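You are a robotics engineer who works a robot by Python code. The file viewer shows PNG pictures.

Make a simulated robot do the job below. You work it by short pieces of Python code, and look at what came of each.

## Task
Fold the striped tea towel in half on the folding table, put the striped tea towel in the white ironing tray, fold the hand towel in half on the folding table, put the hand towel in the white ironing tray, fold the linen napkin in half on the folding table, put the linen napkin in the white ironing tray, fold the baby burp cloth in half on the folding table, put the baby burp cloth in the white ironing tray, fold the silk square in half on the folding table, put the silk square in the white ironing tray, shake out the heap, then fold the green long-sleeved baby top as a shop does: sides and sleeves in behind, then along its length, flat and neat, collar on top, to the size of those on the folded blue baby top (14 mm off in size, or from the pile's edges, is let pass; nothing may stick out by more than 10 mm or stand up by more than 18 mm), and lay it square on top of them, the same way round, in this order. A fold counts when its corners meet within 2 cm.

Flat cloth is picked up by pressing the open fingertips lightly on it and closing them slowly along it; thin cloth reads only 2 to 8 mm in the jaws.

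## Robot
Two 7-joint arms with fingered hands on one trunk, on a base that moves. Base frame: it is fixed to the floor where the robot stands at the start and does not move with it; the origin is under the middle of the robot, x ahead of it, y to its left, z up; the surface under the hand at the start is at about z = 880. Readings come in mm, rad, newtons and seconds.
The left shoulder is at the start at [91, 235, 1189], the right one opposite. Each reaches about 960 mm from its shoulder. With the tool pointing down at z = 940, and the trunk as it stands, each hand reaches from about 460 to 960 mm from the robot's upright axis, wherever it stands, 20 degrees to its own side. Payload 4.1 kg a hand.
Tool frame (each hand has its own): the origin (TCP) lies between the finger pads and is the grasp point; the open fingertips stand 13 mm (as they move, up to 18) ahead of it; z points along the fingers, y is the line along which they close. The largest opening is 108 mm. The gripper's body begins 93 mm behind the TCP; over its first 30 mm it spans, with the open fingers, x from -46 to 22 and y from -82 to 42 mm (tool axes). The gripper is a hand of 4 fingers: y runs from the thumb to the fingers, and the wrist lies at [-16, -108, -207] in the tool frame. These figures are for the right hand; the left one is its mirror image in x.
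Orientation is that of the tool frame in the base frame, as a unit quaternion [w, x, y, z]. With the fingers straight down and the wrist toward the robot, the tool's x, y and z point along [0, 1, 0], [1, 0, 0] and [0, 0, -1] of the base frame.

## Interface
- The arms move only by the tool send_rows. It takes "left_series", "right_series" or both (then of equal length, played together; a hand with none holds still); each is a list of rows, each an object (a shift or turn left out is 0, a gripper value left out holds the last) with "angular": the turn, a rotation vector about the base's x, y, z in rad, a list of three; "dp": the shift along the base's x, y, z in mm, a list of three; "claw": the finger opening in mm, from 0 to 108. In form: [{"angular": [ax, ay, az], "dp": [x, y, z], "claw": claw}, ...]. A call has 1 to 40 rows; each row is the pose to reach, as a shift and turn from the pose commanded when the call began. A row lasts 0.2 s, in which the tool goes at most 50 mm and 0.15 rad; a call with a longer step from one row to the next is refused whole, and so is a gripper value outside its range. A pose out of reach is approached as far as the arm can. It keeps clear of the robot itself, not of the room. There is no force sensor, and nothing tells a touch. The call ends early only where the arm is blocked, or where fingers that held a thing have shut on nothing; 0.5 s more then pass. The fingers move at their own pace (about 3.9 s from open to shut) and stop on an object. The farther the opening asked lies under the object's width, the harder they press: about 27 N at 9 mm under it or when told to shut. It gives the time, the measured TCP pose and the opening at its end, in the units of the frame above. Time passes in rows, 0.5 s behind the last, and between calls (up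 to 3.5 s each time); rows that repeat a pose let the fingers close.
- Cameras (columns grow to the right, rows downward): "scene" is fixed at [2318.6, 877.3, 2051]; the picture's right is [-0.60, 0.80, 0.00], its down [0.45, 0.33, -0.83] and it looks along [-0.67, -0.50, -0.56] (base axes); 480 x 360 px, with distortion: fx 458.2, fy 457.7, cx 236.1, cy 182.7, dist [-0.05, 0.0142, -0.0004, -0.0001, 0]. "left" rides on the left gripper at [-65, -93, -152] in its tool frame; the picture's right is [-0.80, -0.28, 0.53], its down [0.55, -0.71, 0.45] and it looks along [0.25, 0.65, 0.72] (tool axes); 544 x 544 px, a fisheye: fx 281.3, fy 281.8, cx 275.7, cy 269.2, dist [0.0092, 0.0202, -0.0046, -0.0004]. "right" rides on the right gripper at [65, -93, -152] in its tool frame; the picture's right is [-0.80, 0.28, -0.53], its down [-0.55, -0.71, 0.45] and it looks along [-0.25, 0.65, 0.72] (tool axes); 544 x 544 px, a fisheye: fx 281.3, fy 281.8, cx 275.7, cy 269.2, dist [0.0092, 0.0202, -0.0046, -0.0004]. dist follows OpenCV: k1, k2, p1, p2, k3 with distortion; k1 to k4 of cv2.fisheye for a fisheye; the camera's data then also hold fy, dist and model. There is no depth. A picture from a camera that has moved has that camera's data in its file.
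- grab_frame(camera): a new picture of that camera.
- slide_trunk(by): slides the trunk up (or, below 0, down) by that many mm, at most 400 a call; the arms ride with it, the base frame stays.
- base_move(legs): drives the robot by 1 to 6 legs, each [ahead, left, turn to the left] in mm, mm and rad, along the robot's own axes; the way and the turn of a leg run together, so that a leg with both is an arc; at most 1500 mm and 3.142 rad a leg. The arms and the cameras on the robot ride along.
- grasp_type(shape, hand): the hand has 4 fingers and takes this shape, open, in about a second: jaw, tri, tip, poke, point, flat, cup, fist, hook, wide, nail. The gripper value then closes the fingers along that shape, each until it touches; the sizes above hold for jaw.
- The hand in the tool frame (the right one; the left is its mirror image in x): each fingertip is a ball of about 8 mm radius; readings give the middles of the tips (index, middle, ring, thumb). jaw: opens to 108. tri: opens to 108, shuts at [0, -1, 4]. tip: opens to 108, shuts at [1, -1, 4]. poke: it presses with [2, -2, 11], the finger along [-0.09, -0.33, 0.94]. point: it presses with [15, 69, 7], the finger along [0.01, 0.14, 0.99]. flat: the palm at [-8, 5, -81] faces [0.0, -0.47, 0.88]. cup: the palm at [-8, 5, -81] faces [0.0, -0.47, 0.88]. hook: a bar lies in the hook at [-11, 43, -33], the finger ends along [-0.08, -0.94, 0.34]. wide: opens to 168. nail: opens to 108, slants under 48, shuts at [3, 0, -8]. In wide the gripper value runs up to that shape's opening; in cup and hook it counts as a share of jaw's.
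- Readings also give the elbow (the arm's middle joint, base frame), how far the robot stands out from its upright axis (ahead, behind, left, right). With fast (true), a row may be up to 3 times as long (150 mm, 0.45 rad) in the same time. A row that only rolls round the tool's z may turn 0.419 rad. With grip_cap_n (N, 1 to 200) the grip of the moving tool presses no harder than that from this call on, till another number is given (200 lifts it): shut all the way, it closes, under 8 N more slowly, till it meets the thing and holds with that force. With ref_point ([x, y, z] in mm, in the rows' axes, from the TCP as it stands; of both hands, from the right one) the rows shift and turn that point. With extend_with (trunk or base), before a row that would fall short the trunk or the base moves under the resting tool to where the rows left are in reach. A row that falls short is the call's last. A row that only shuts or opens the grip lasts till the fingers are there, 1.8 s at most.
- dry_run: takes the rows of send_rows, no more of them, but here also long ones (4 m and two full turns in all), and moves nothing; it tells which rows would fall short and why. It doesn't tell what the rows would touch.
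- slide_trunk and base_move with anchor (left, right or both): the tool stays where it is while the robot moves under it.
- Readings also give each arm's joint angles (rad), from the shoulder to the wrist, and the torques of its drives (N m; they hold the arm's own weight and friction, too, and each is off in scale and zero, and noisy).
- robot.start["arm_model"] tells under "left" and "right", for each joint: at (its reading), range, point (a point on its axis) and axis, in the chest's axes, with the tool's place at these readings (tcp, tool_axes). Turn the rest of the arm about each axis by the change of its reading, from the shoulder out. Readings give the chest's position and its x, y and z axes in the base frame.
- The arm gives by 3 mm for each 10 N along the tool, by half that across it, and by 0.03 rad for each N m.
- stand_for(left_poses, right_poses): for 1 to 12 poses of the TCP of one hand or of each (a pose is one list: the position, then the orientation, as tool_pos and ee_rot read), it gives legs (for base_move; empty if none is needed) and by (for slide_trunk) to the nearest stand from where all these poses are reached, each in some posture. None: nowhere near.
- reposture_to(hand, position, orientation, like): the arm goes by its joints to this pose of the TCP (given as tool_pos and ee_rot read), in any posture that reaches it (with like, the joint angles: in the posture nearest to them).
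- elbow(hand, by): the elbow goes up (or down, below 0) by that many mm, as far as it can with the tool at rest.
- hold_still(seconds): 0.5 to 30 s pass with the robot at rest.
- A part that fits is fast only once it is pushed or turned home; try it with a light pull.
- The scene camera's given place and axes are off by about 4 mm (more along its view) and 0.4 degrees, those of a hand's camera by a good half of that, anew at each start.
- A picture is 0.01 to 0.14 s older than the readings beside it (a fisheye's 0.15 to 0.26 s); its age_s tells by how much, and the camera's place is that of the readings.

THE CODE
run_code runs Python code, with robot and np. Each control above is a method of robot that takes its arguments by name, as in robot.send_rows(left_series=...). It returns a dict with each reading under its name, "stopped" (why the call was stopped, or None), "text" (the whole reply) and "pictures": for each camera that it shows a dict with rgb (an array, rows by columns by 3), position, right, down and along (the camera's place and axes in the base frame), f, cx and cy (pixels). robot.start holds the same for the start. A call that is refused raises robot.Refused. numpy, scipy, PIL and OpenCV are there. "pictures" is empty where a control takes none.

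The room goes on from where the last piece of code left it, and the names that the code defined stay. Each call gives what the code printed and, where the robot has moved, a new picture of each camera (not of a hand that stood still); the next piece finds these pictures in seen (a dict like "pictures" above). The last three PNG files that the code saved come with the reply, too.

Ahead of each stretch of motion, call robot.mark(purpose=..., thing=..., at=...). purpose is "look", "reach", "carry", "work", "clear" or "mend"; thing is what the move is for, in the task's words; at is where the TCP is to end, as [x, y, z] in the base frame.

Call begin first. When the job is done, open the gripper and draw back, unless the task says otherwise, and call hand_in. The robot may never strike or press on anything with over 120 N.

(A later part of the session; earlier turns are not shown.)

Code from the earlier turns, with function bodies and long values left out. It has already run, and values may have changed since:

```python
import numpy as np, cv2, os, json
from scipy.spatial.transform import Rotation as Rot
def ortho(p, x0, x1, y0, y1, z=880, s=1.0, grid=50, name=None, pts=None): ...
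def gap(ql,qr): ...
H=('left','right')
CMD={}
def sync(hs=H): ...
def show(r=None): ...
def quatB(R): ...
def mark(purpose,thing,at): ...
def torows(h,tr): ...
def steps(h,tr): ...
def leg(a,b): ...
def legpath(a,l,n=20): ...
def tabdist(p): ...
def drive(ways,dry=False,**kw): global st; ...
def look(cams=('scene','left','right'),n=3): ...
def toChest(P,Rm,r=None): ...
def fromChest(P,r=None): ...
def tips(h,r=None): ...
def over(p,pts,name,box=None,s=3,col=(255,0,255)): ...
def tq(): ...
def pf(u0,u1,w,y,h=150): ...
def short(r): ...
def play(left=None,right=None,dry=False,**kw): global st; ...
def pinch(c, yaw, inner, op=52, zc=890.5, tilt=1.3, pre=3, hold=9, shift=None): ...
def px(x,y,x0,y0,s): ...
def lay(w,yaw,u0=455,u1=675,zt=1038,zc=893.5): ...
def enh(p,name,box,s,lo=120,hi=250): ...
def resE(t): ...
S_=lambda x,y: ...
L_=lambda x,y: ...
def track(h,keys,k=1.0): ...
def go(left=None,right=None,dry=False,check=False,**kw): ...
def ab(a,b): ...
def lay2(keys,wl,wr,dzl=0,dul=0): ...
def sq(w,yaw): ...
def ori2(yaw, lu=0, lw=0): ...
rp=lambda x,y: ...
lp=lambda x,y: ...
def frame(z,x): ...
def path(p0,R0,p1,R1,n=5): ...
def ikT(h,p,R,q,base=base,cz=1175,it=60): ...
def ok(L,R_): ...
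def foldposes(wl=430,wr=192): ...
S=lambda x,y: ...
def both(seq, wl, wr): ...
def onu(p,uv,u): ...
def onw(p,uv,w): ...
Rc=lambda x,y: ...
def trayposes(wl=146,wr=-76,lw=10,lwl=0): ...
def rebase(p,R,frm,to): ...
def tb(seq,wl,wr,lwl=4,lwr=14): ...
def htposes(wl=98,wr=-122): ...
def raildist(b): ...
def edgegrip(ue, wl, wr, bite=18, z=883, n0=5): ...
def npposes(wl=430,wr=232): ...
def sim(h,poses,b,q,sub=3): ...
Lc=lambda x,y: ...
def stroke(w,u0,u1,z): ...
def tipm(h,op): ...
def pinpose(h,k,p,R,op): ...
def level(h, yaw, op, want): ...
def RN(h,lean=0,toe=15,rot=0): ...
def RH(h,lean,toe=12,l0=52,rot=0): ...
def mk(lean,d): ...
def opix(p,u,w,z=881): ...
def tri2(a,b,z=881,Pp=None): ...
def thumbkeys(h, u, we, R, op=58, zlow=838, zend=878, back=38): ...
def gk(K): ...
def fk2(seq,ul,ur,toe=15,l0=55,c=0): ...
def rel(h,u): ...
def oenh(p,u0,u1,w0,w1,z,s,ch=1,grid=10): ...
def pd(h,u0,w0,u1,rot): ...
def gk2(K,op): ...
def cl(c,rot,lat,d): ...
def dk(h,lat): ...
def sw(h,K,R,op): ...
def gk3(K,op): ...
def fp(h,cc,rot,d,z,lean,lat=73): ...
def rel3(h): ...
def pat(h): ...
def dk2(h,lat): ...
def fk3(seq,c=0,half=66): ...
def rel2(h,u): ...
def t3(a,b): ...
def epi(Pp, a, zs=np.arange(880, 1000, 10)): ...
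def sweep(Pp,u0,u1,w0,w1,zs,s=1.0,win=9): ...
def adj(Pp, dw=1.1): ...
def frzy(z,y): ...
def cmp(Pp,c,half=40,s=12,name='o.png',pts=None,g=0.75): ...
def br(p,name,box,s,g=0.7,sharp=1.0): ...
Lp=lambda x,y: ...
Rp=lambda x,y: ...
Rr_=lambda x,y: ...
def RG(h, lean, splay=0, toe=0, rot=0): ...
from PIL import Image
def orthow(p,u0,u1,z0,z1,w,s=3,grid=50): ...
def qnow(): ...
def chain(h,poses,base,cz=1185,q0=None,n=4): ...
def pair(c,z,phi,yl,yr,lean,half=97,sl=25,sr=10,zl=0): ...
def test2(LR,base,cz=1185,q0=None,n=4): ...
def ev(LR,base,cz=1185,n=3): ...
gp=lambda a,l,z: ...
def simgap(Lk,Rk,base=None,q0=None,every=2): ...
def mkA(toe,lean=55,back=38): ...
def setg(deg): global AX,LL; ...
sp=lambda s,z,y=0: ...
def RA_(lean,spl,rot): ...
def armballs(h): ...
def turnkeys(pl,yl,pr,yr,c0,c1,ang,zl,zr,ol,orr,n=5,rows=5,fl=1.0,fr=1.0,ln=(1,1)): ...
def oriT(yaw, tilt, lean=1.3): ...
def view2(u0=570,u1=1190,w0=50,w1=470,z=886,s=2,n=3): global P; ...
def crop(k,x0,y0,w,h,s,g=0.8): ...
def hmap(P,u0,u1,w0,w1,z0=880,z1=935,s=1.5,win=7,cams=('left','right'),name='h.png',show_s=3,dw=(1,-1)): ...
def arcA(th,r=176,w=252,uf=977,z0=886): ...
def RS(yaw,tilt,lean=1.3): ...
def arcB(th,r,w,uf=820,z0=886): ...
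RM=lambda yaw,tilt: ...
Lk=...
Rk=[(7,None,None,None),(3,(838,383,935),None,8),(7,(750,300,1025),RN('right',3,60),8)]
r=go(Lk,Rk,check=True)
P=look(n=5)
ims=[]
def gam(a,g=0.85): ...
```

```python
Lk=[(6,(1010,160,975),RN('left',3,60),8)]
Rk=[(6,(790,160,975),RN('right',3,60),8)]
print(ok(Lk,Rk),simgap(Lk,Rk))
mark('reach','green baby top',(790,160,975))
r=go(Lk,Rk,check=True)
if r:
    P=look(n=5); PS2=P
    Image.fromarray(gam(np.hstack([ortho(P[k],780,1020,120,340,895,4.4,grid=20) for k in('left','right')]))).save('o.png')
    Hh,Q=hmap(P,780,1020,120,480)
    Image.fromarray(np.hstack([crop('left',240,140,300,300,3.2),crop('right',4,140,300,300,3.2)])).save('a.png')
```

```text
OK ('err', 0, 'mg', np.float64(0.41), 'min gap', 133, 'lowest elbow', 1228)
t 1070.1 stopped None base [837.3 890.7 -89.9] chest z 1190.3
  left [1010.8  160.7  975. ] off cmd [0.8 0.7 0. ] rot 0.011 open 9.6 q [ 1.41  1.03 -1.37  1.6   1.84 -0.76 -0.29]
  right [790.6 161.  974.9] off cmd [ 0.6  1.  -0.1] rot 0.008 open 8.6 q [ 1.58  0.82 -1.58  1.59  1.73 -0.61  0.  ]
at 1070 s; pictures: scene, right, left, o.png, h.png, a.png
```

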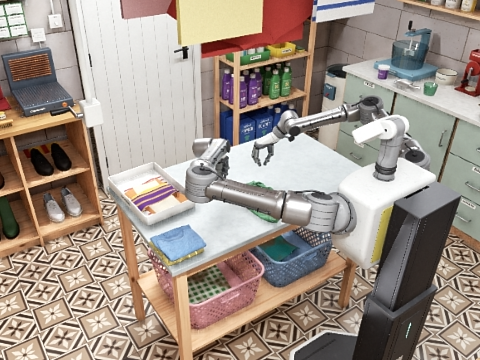

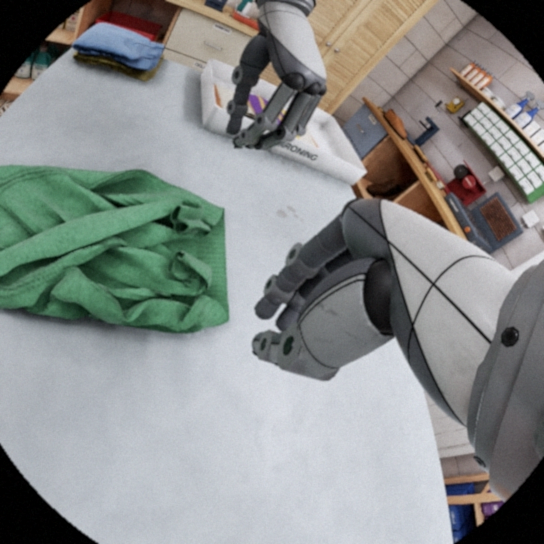

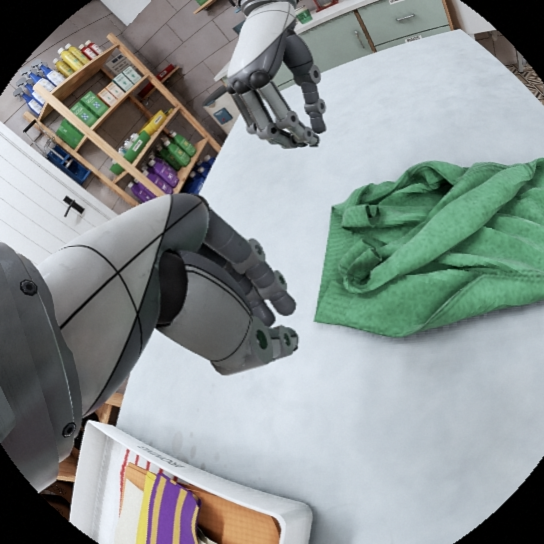

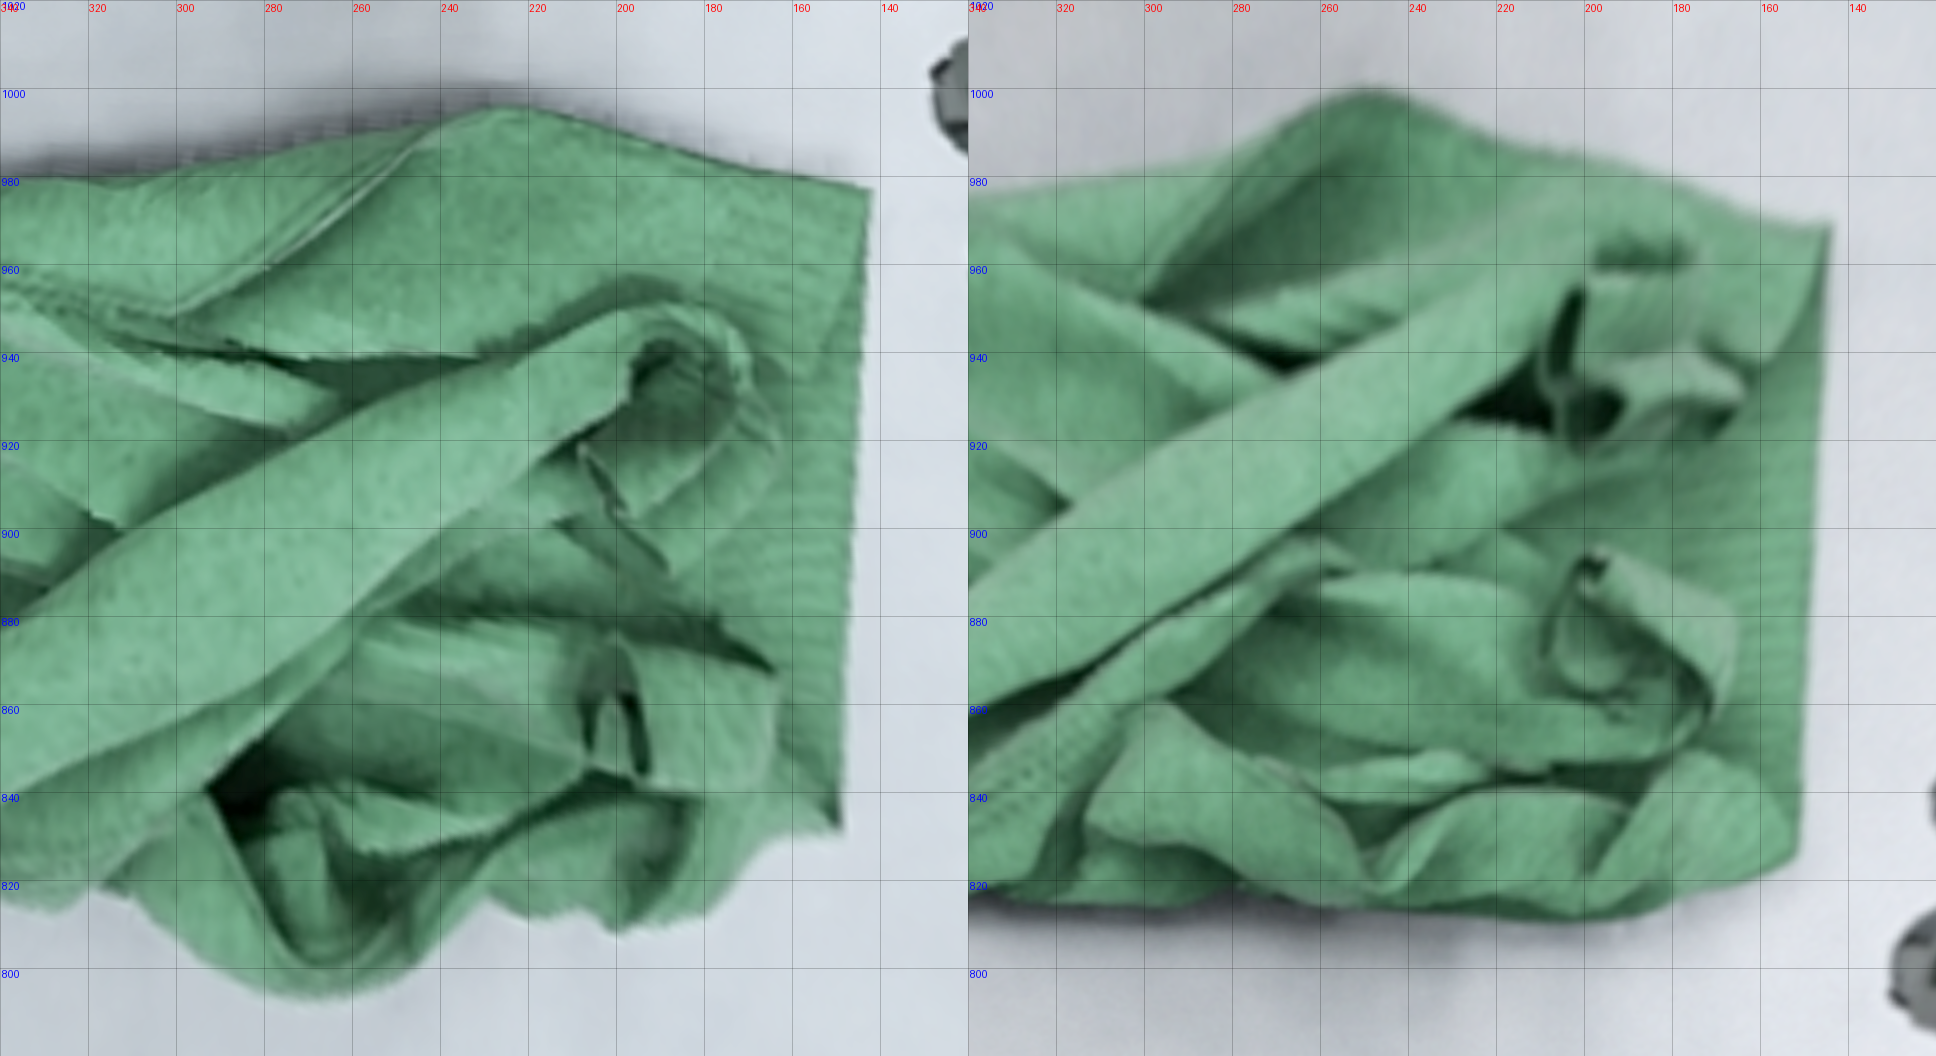

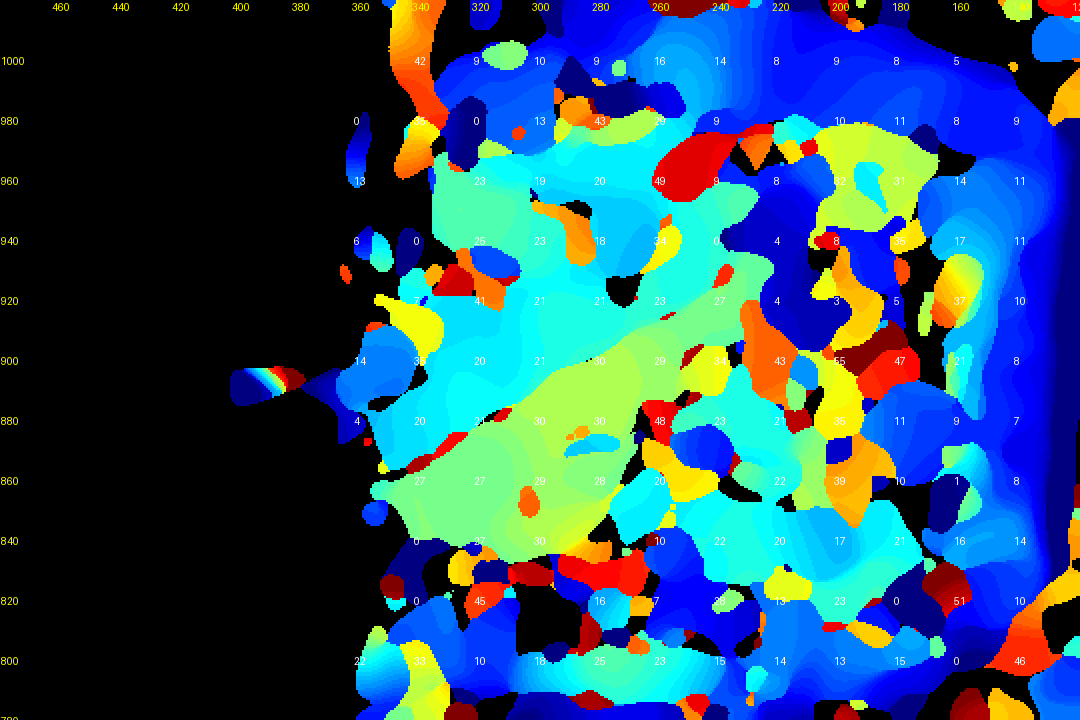

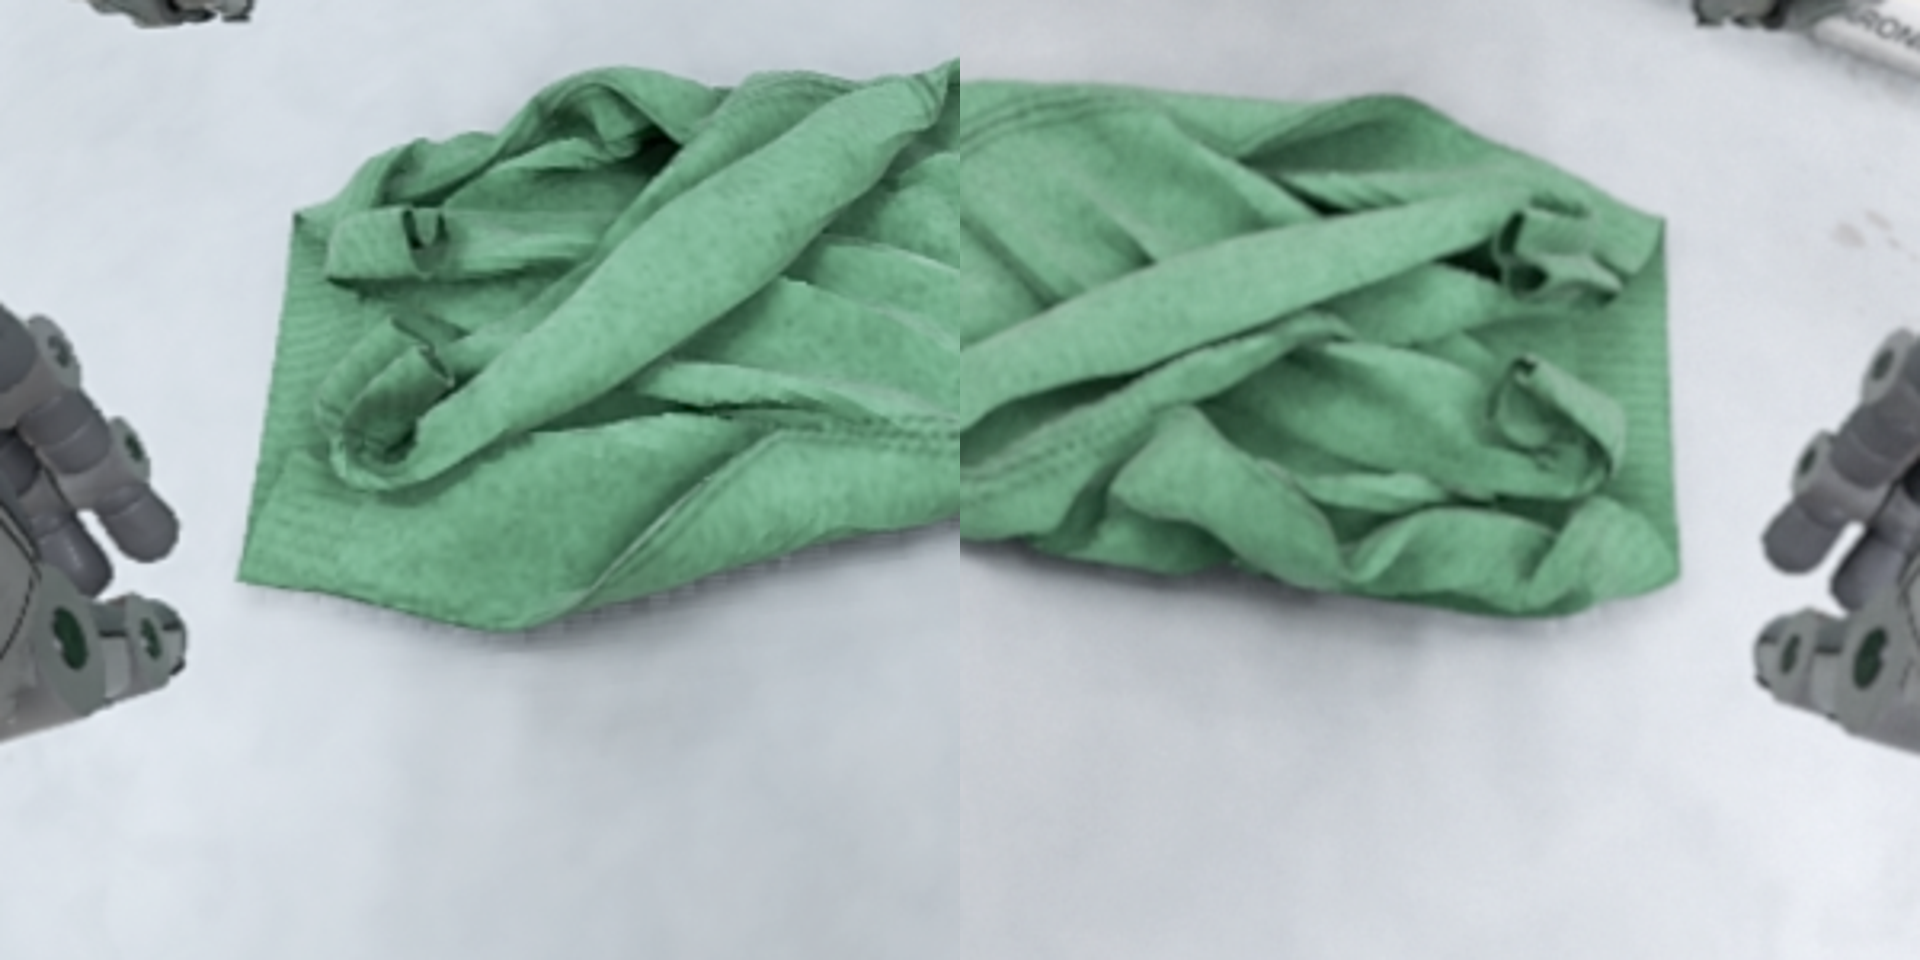

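```python
def RP(h,toe=90,lean=0,tilt=4):
    R0=RN(h,lean,toe); best=None
    for s_ in(1,-1):
        R=R0@Rot.from_rotvec([0,np.radians(s_*tilt),0]).as_matrix(); z=(np.array(tipm(h,8))@R.T)[:3,2]
        if best is None or np.ptp(z)<best[0]: best=(np.ptp(z),R)
    return best[1]
for h in H: print(h,(np.array(tipm(h,8))@RP(h).T).round(1))
Rr=RP('right',88); Rl=RP('left',85,lean=22)
print((np.array(tipm('left',8))@Rl.T).round(1))
Rk=[(6,(776,278,917),Rr,8),(3,(810,279,913),None,8),(3,(828,280,901),None,8),(8,None,None,8)]
Lk=[(7,(1030,243,912),Rl,8),(4,(1027,243,897.5),None,8),(1,None,None,8),(6,(995,243,897.5),None,8),(2,None,None,8)]
print(ok(Lk,Rk),simgap(Lk,Rk))
```

```text
left [[-11.9   9.3  -3.4]
 [-12.   -9.7  -4.7]
 [-12.  -27.9  -2. ]
 [ 12.9   0.6  -2.9]]
right [[ 11.9   9.3  -3.4]
 [ 12.   -9.7  -4.7]
 [ 12.  -27.9  -2. ]
 [-12.9   0.6  -2.9]]
[[-13.1   8.1   1.3]
 [-12.  -10.8   0.1]
 [ -9.4 -28.9   2.7]
 [ 10.7   1.6  -7.5]]
OK ('err', 0, 'mg', np.float64(0.74), 'min gap', 86, 'lowest elbow', 1063)
at 1070 s; pictures: scene
```

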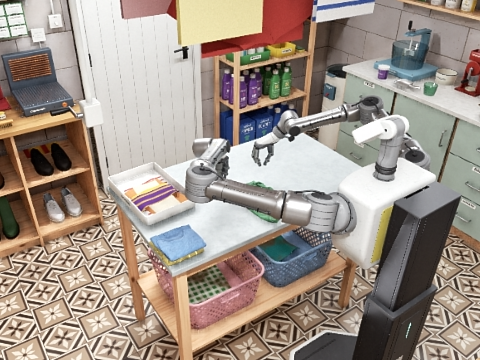

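```python
Rr=RP('right',88); Rl=RN('left',30,80); op=40
T=lambda u,z,w=236: pinpose('left',3,(u,w,z),Rl,op)
print((np.array(tipm('left',op))@Rl.T+T(985,889)).round(0))
Rk=[(6,(776,278,917),Rr,8),(3,(810,279,913),None,8),(3,(828,280,901),None,8),(10,None,None,8)]
Lk=[(7,T(1022,905),Rl,op),(3,T(1012,889.5),None,op),(4,T(987,889.5),None,op),(3,T(977,899),None,op),(3,T(962,903),None,op),(2,T(958,894),None,op)]
print(ok(Lk,Rk),simgap(Lk,Rk))
mark('work','green baby top',T(958,894))
r=go(Lk,Rk,check=True,grip_cap_n=12)
if r:
    P=look(n=3)
    Image.fromarray(gam(np.hstack([ortho(P[k],780,1020,120,380,895,3.7,grid=20) for k in('left','right')]))).save('o.png')
    Image.fromarray(np.hstack([crop('left',0,0,544,544,1.8),crop('right',0,0,544,544,1.8)])).save('a.png')
```

```text
[[935. 238. 916.]
 [938. 220. 916.]
 [943. 202. 919.]
 [985. 236. 889.]]
OK ('err', 0, 'mg', np.float64(0.74), 'min gap', 35, 'lowest elbow', 1034)
t 1075.7 stopped None base [837.3 890.7 -89.9] chest z 1190.1
  left [935.7 233.6 910.6] off cmd [ 0.9 -0.3  0.2] rot 0.010 open 41.3 q [ 0.98  0.96 -1.    1.64  2.25 -0.68 -1.05]
  right [828.5 280.8 901.5] off cmd [0.5 0.8 0.5] rot 0.004 open 8.6 q [ 1.45  0.77 -1.5   1.73  1.9  -0.74 -0.45]
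at 1076 s; pictures: scene, right, left, o.png, a.png
```

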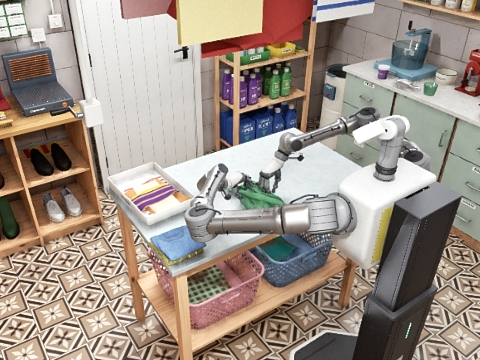

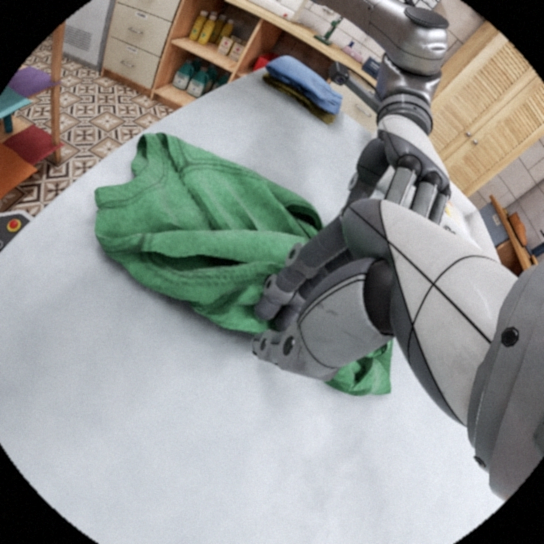

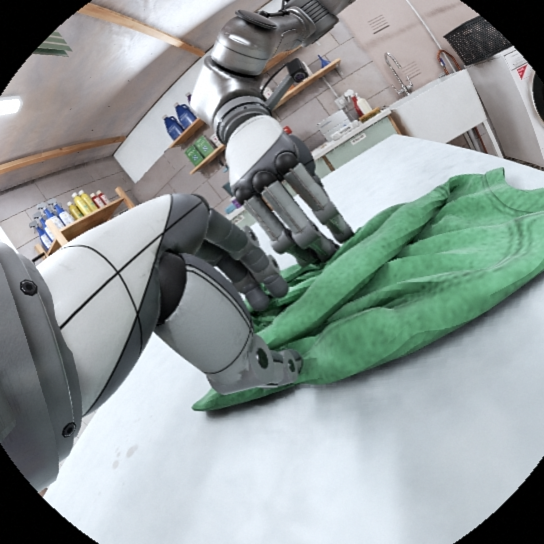

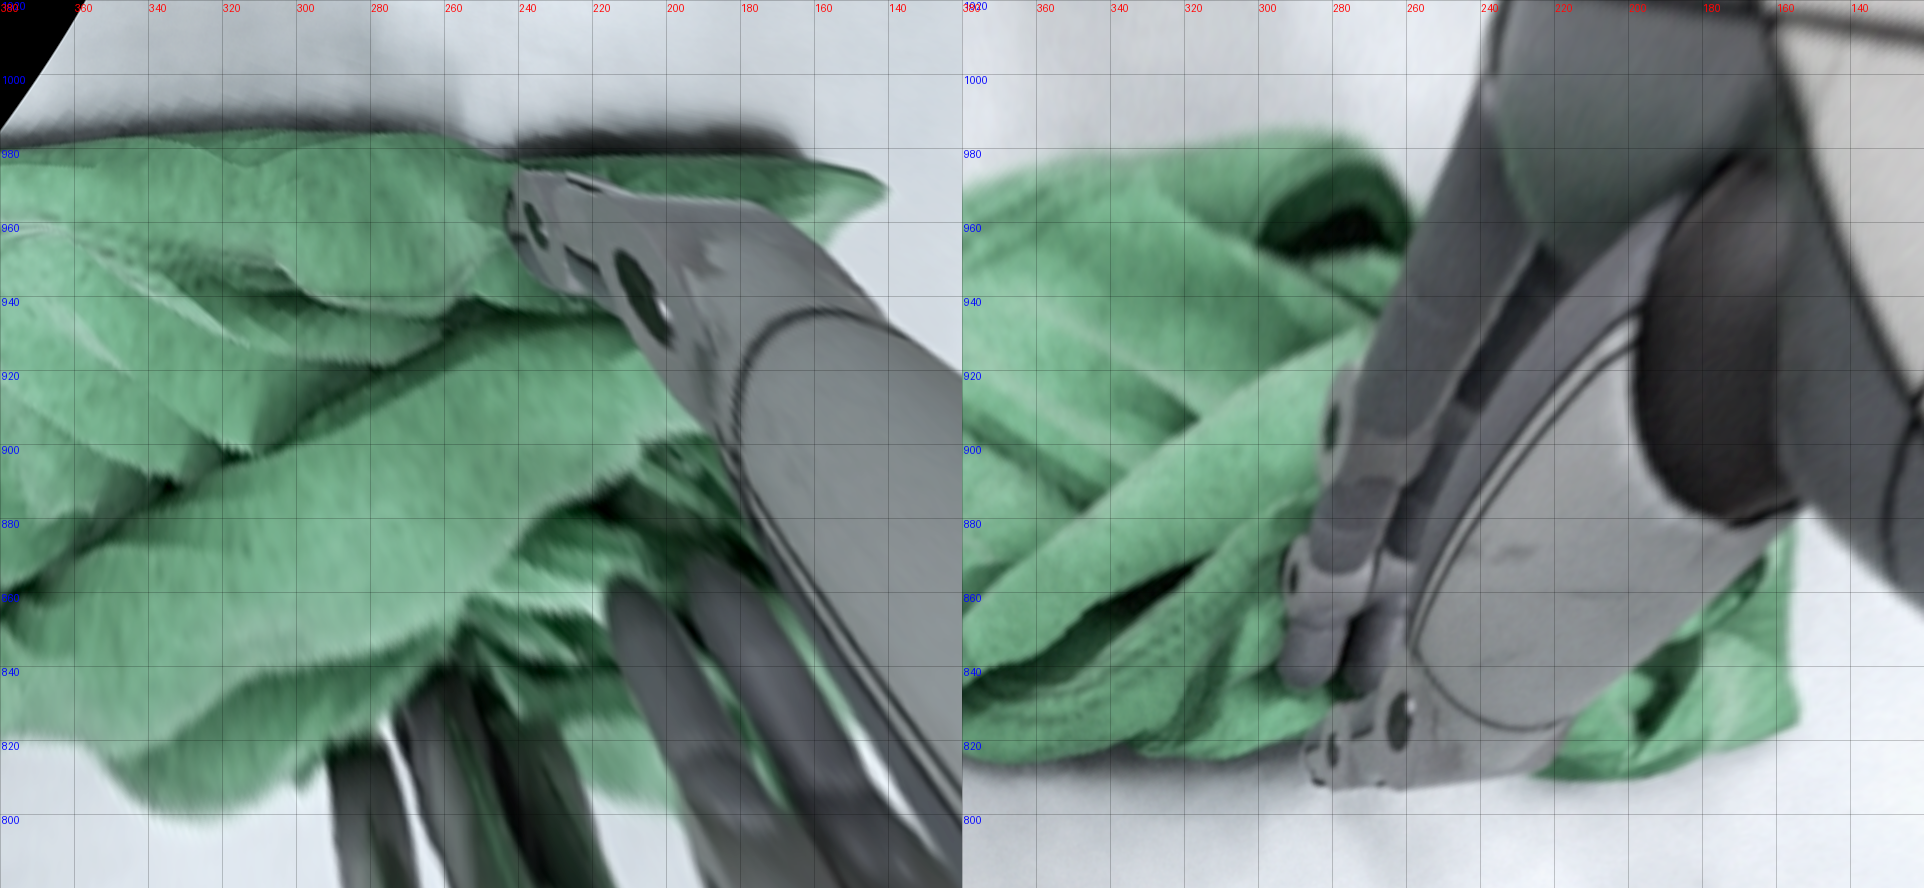

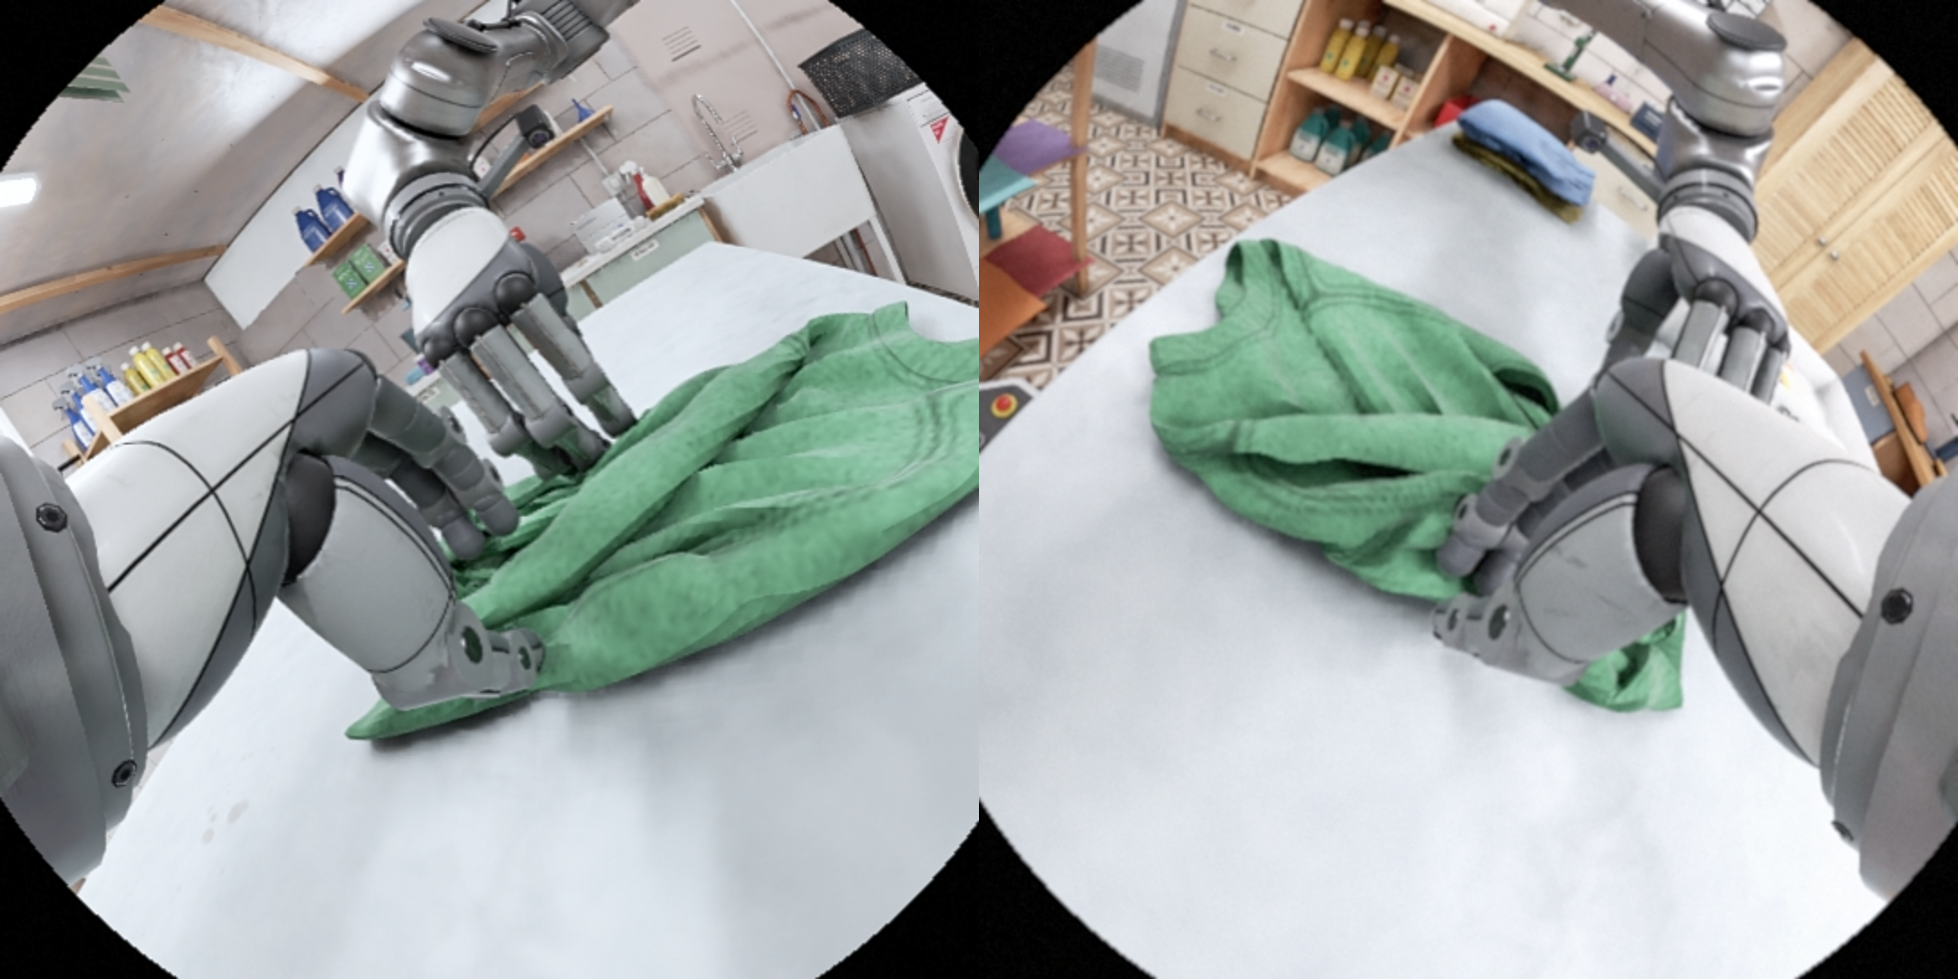

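```python
Rl=RP('left',80)
Lk=[(3,CMD['left'][0]+[8,0,26],None,34),(5,(998,288,922),Rl,8),(3,(974,288,914),None,8),(3,(967,288,898.5),None,8),(1,None,None,8),(3,(969,286,925),None,8),(5,(1010,200,975),RN('left',3,60),8)]
Rk=[(3,(824,278,924),None,8),(5,(786,220,912),RP('right',85),8),(3,(812,220,908),None,8),(3,(826,220,899.5),None,8),(1,None,None,8),(3,(824,220,925),None,8),(5,(790,200,975),RN('right',3,60),8)]
print(ok(Lk,Rk),simgap(Lk,Rk))
mark('work','green baby top',(826,220,899.5))
r=go(Lk,Rk,check=True)
def lookF(u0=780,u1=1020,w0=120,w1=400,z=895,s=3.4,n=4,hm=True):
    global P,Hh,Q
    P=look(n=n)
    Image.fromarray(gam(np.hstack([ortho(P[k],u0,u1,w0,w1,z,s,grid=20) for k in('left','right')]))).save('o.png')
    if hm: Hh,Q=hmap(P,u0,u1,w0,w1)
if r:
    lookF()
    Image.fromarray(np.hstack([crop('left',240,120,300,300,3.2),crop('right',4,120,300,300,3.2)])).save('a.png')
```

```text
OK ('err', 0, 'mg', np.float64(0.62), 'min gap', 37, 'lowest elbow', 1074)
t 1080.8 stopped None base [837.3 890.7 -89.9] chest z 1191.5
  left [1010.4  199.9  975.2] off cmd [ 0.4 -0.1  0.2] rot 0.012 open 9.2 q [ 1.4   1.11 -1.41  1.78  1.75 -0.7  -0.16]
  right [790.4 200.9 975.3] off cmd [0.4 0.9 0.3] rot 0.007 open 8.6 q [ 1.62  0.89 -1.66  1.77  1.58 -0.53  0.2 ]
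at 1081 s; pictures: scene, right, left, o.png, h.png, a.png
```

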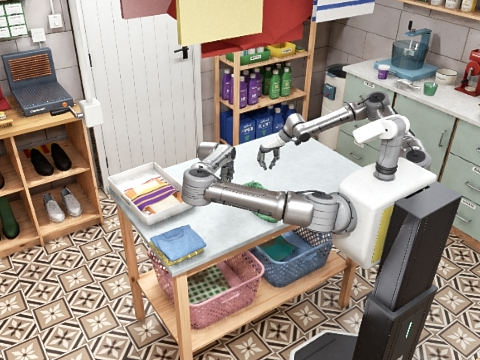

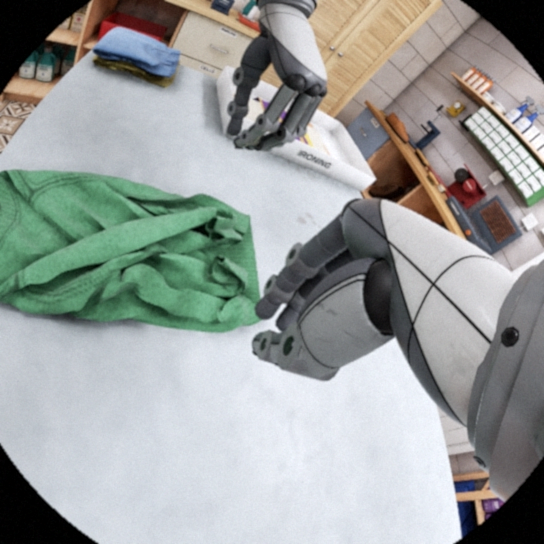

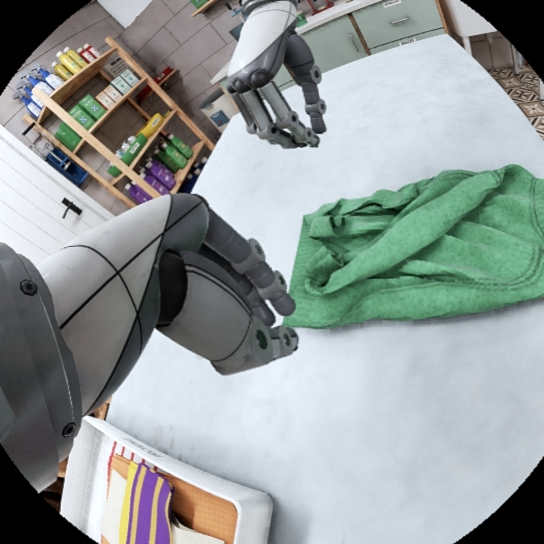

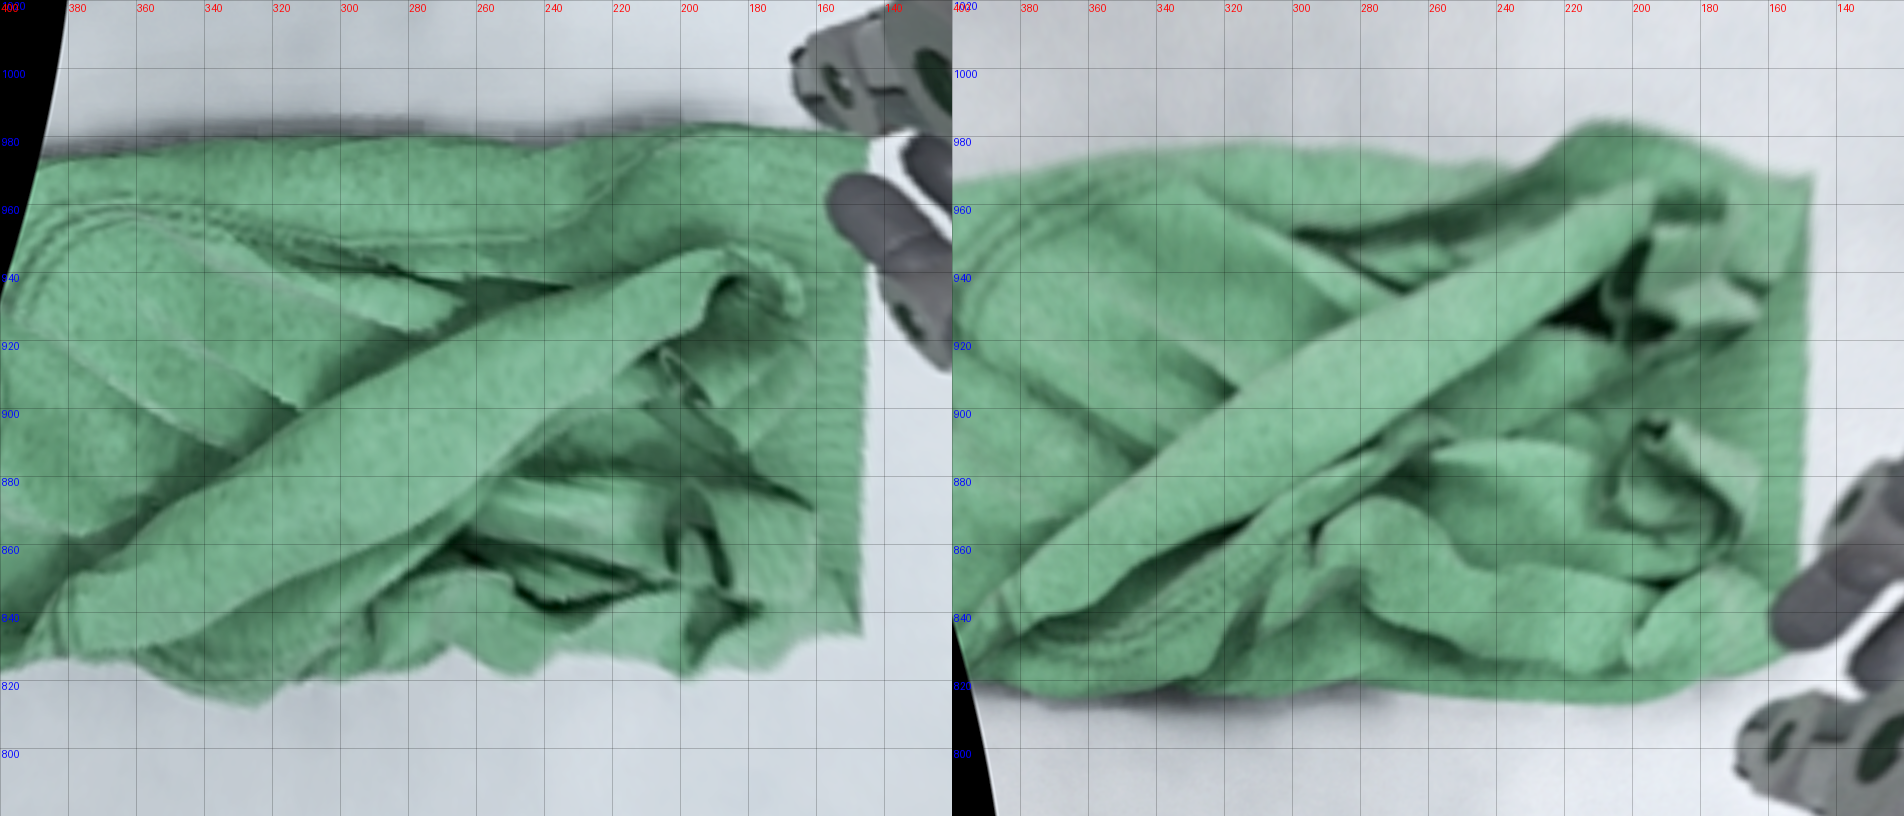

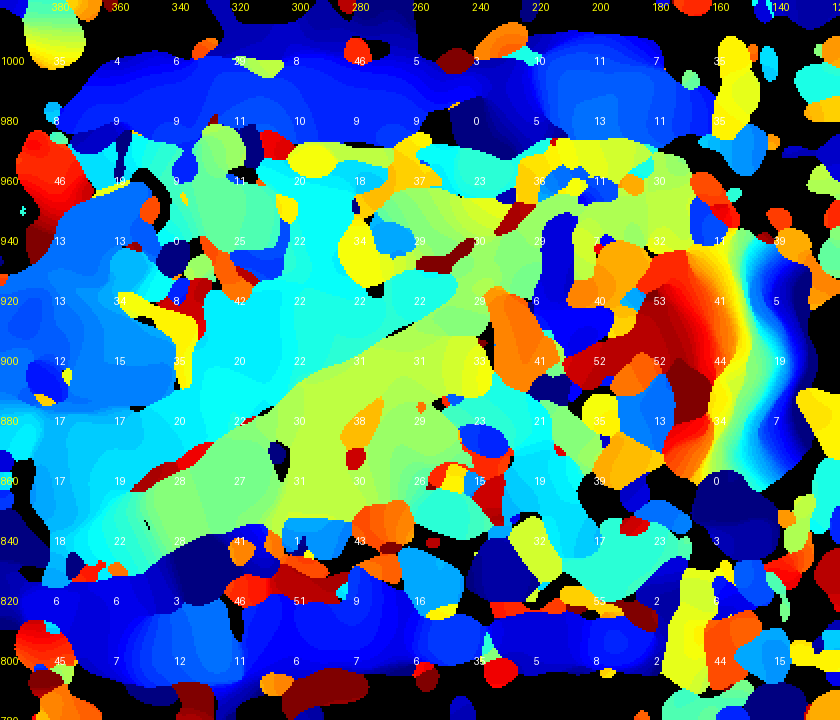

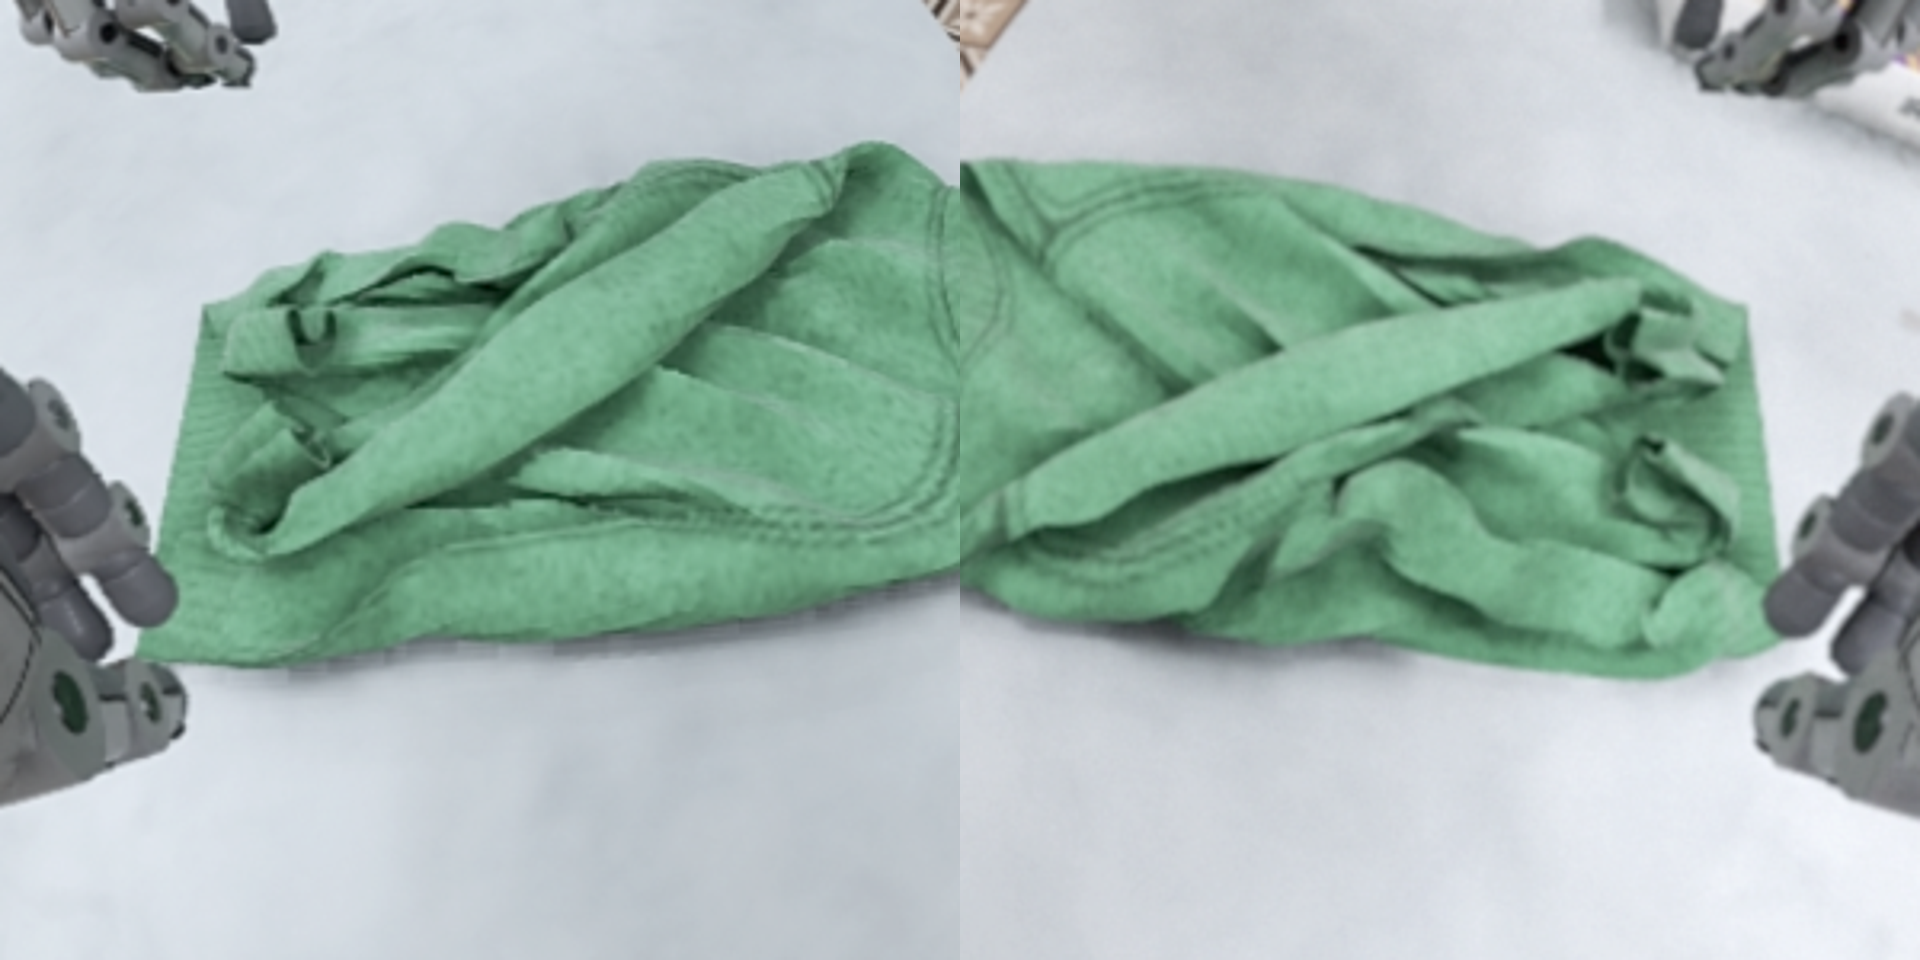

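```python
mark('work','green baby top',(790,200,975))
st=robot.grasp_type(shape='flat',hand='right'); show()
print(np.round(st['right_fingertips'],1))
P=look(n=3)
Image.fromarray(np.hstack([crop('left',150,0,260,260,3.6),crop('right',150,80,394,394,936/394)])).save('a.png')
```

```text
t 1081.7 stopped None base [837.3 890.7 -89.9] chest z 1191.5
  left [1010.7  199.7  974.7] off cmd [ 0.7 -0.3 -0.3] rot 0.009 open 9.2 q [ 1.4   1.11 -1.41  1.78  1.74 -0.69 -0.16]
  right [790.6 200.8 975.1] off cmd [0.6 0.8 0.1] rot 0.007 open 103.7 q [ 1.62  0.89 -1.66  1.77  1.58 -0.53  0.2 ]
[[ 11.3  99.1 -21.8]
 [-11.5 107.3 -13.8]
 [-34.5  97.7 -18.4]
 [ 13.1  49.  -25.7]]
at 1082 s; pictures: scene, right, a.png
```

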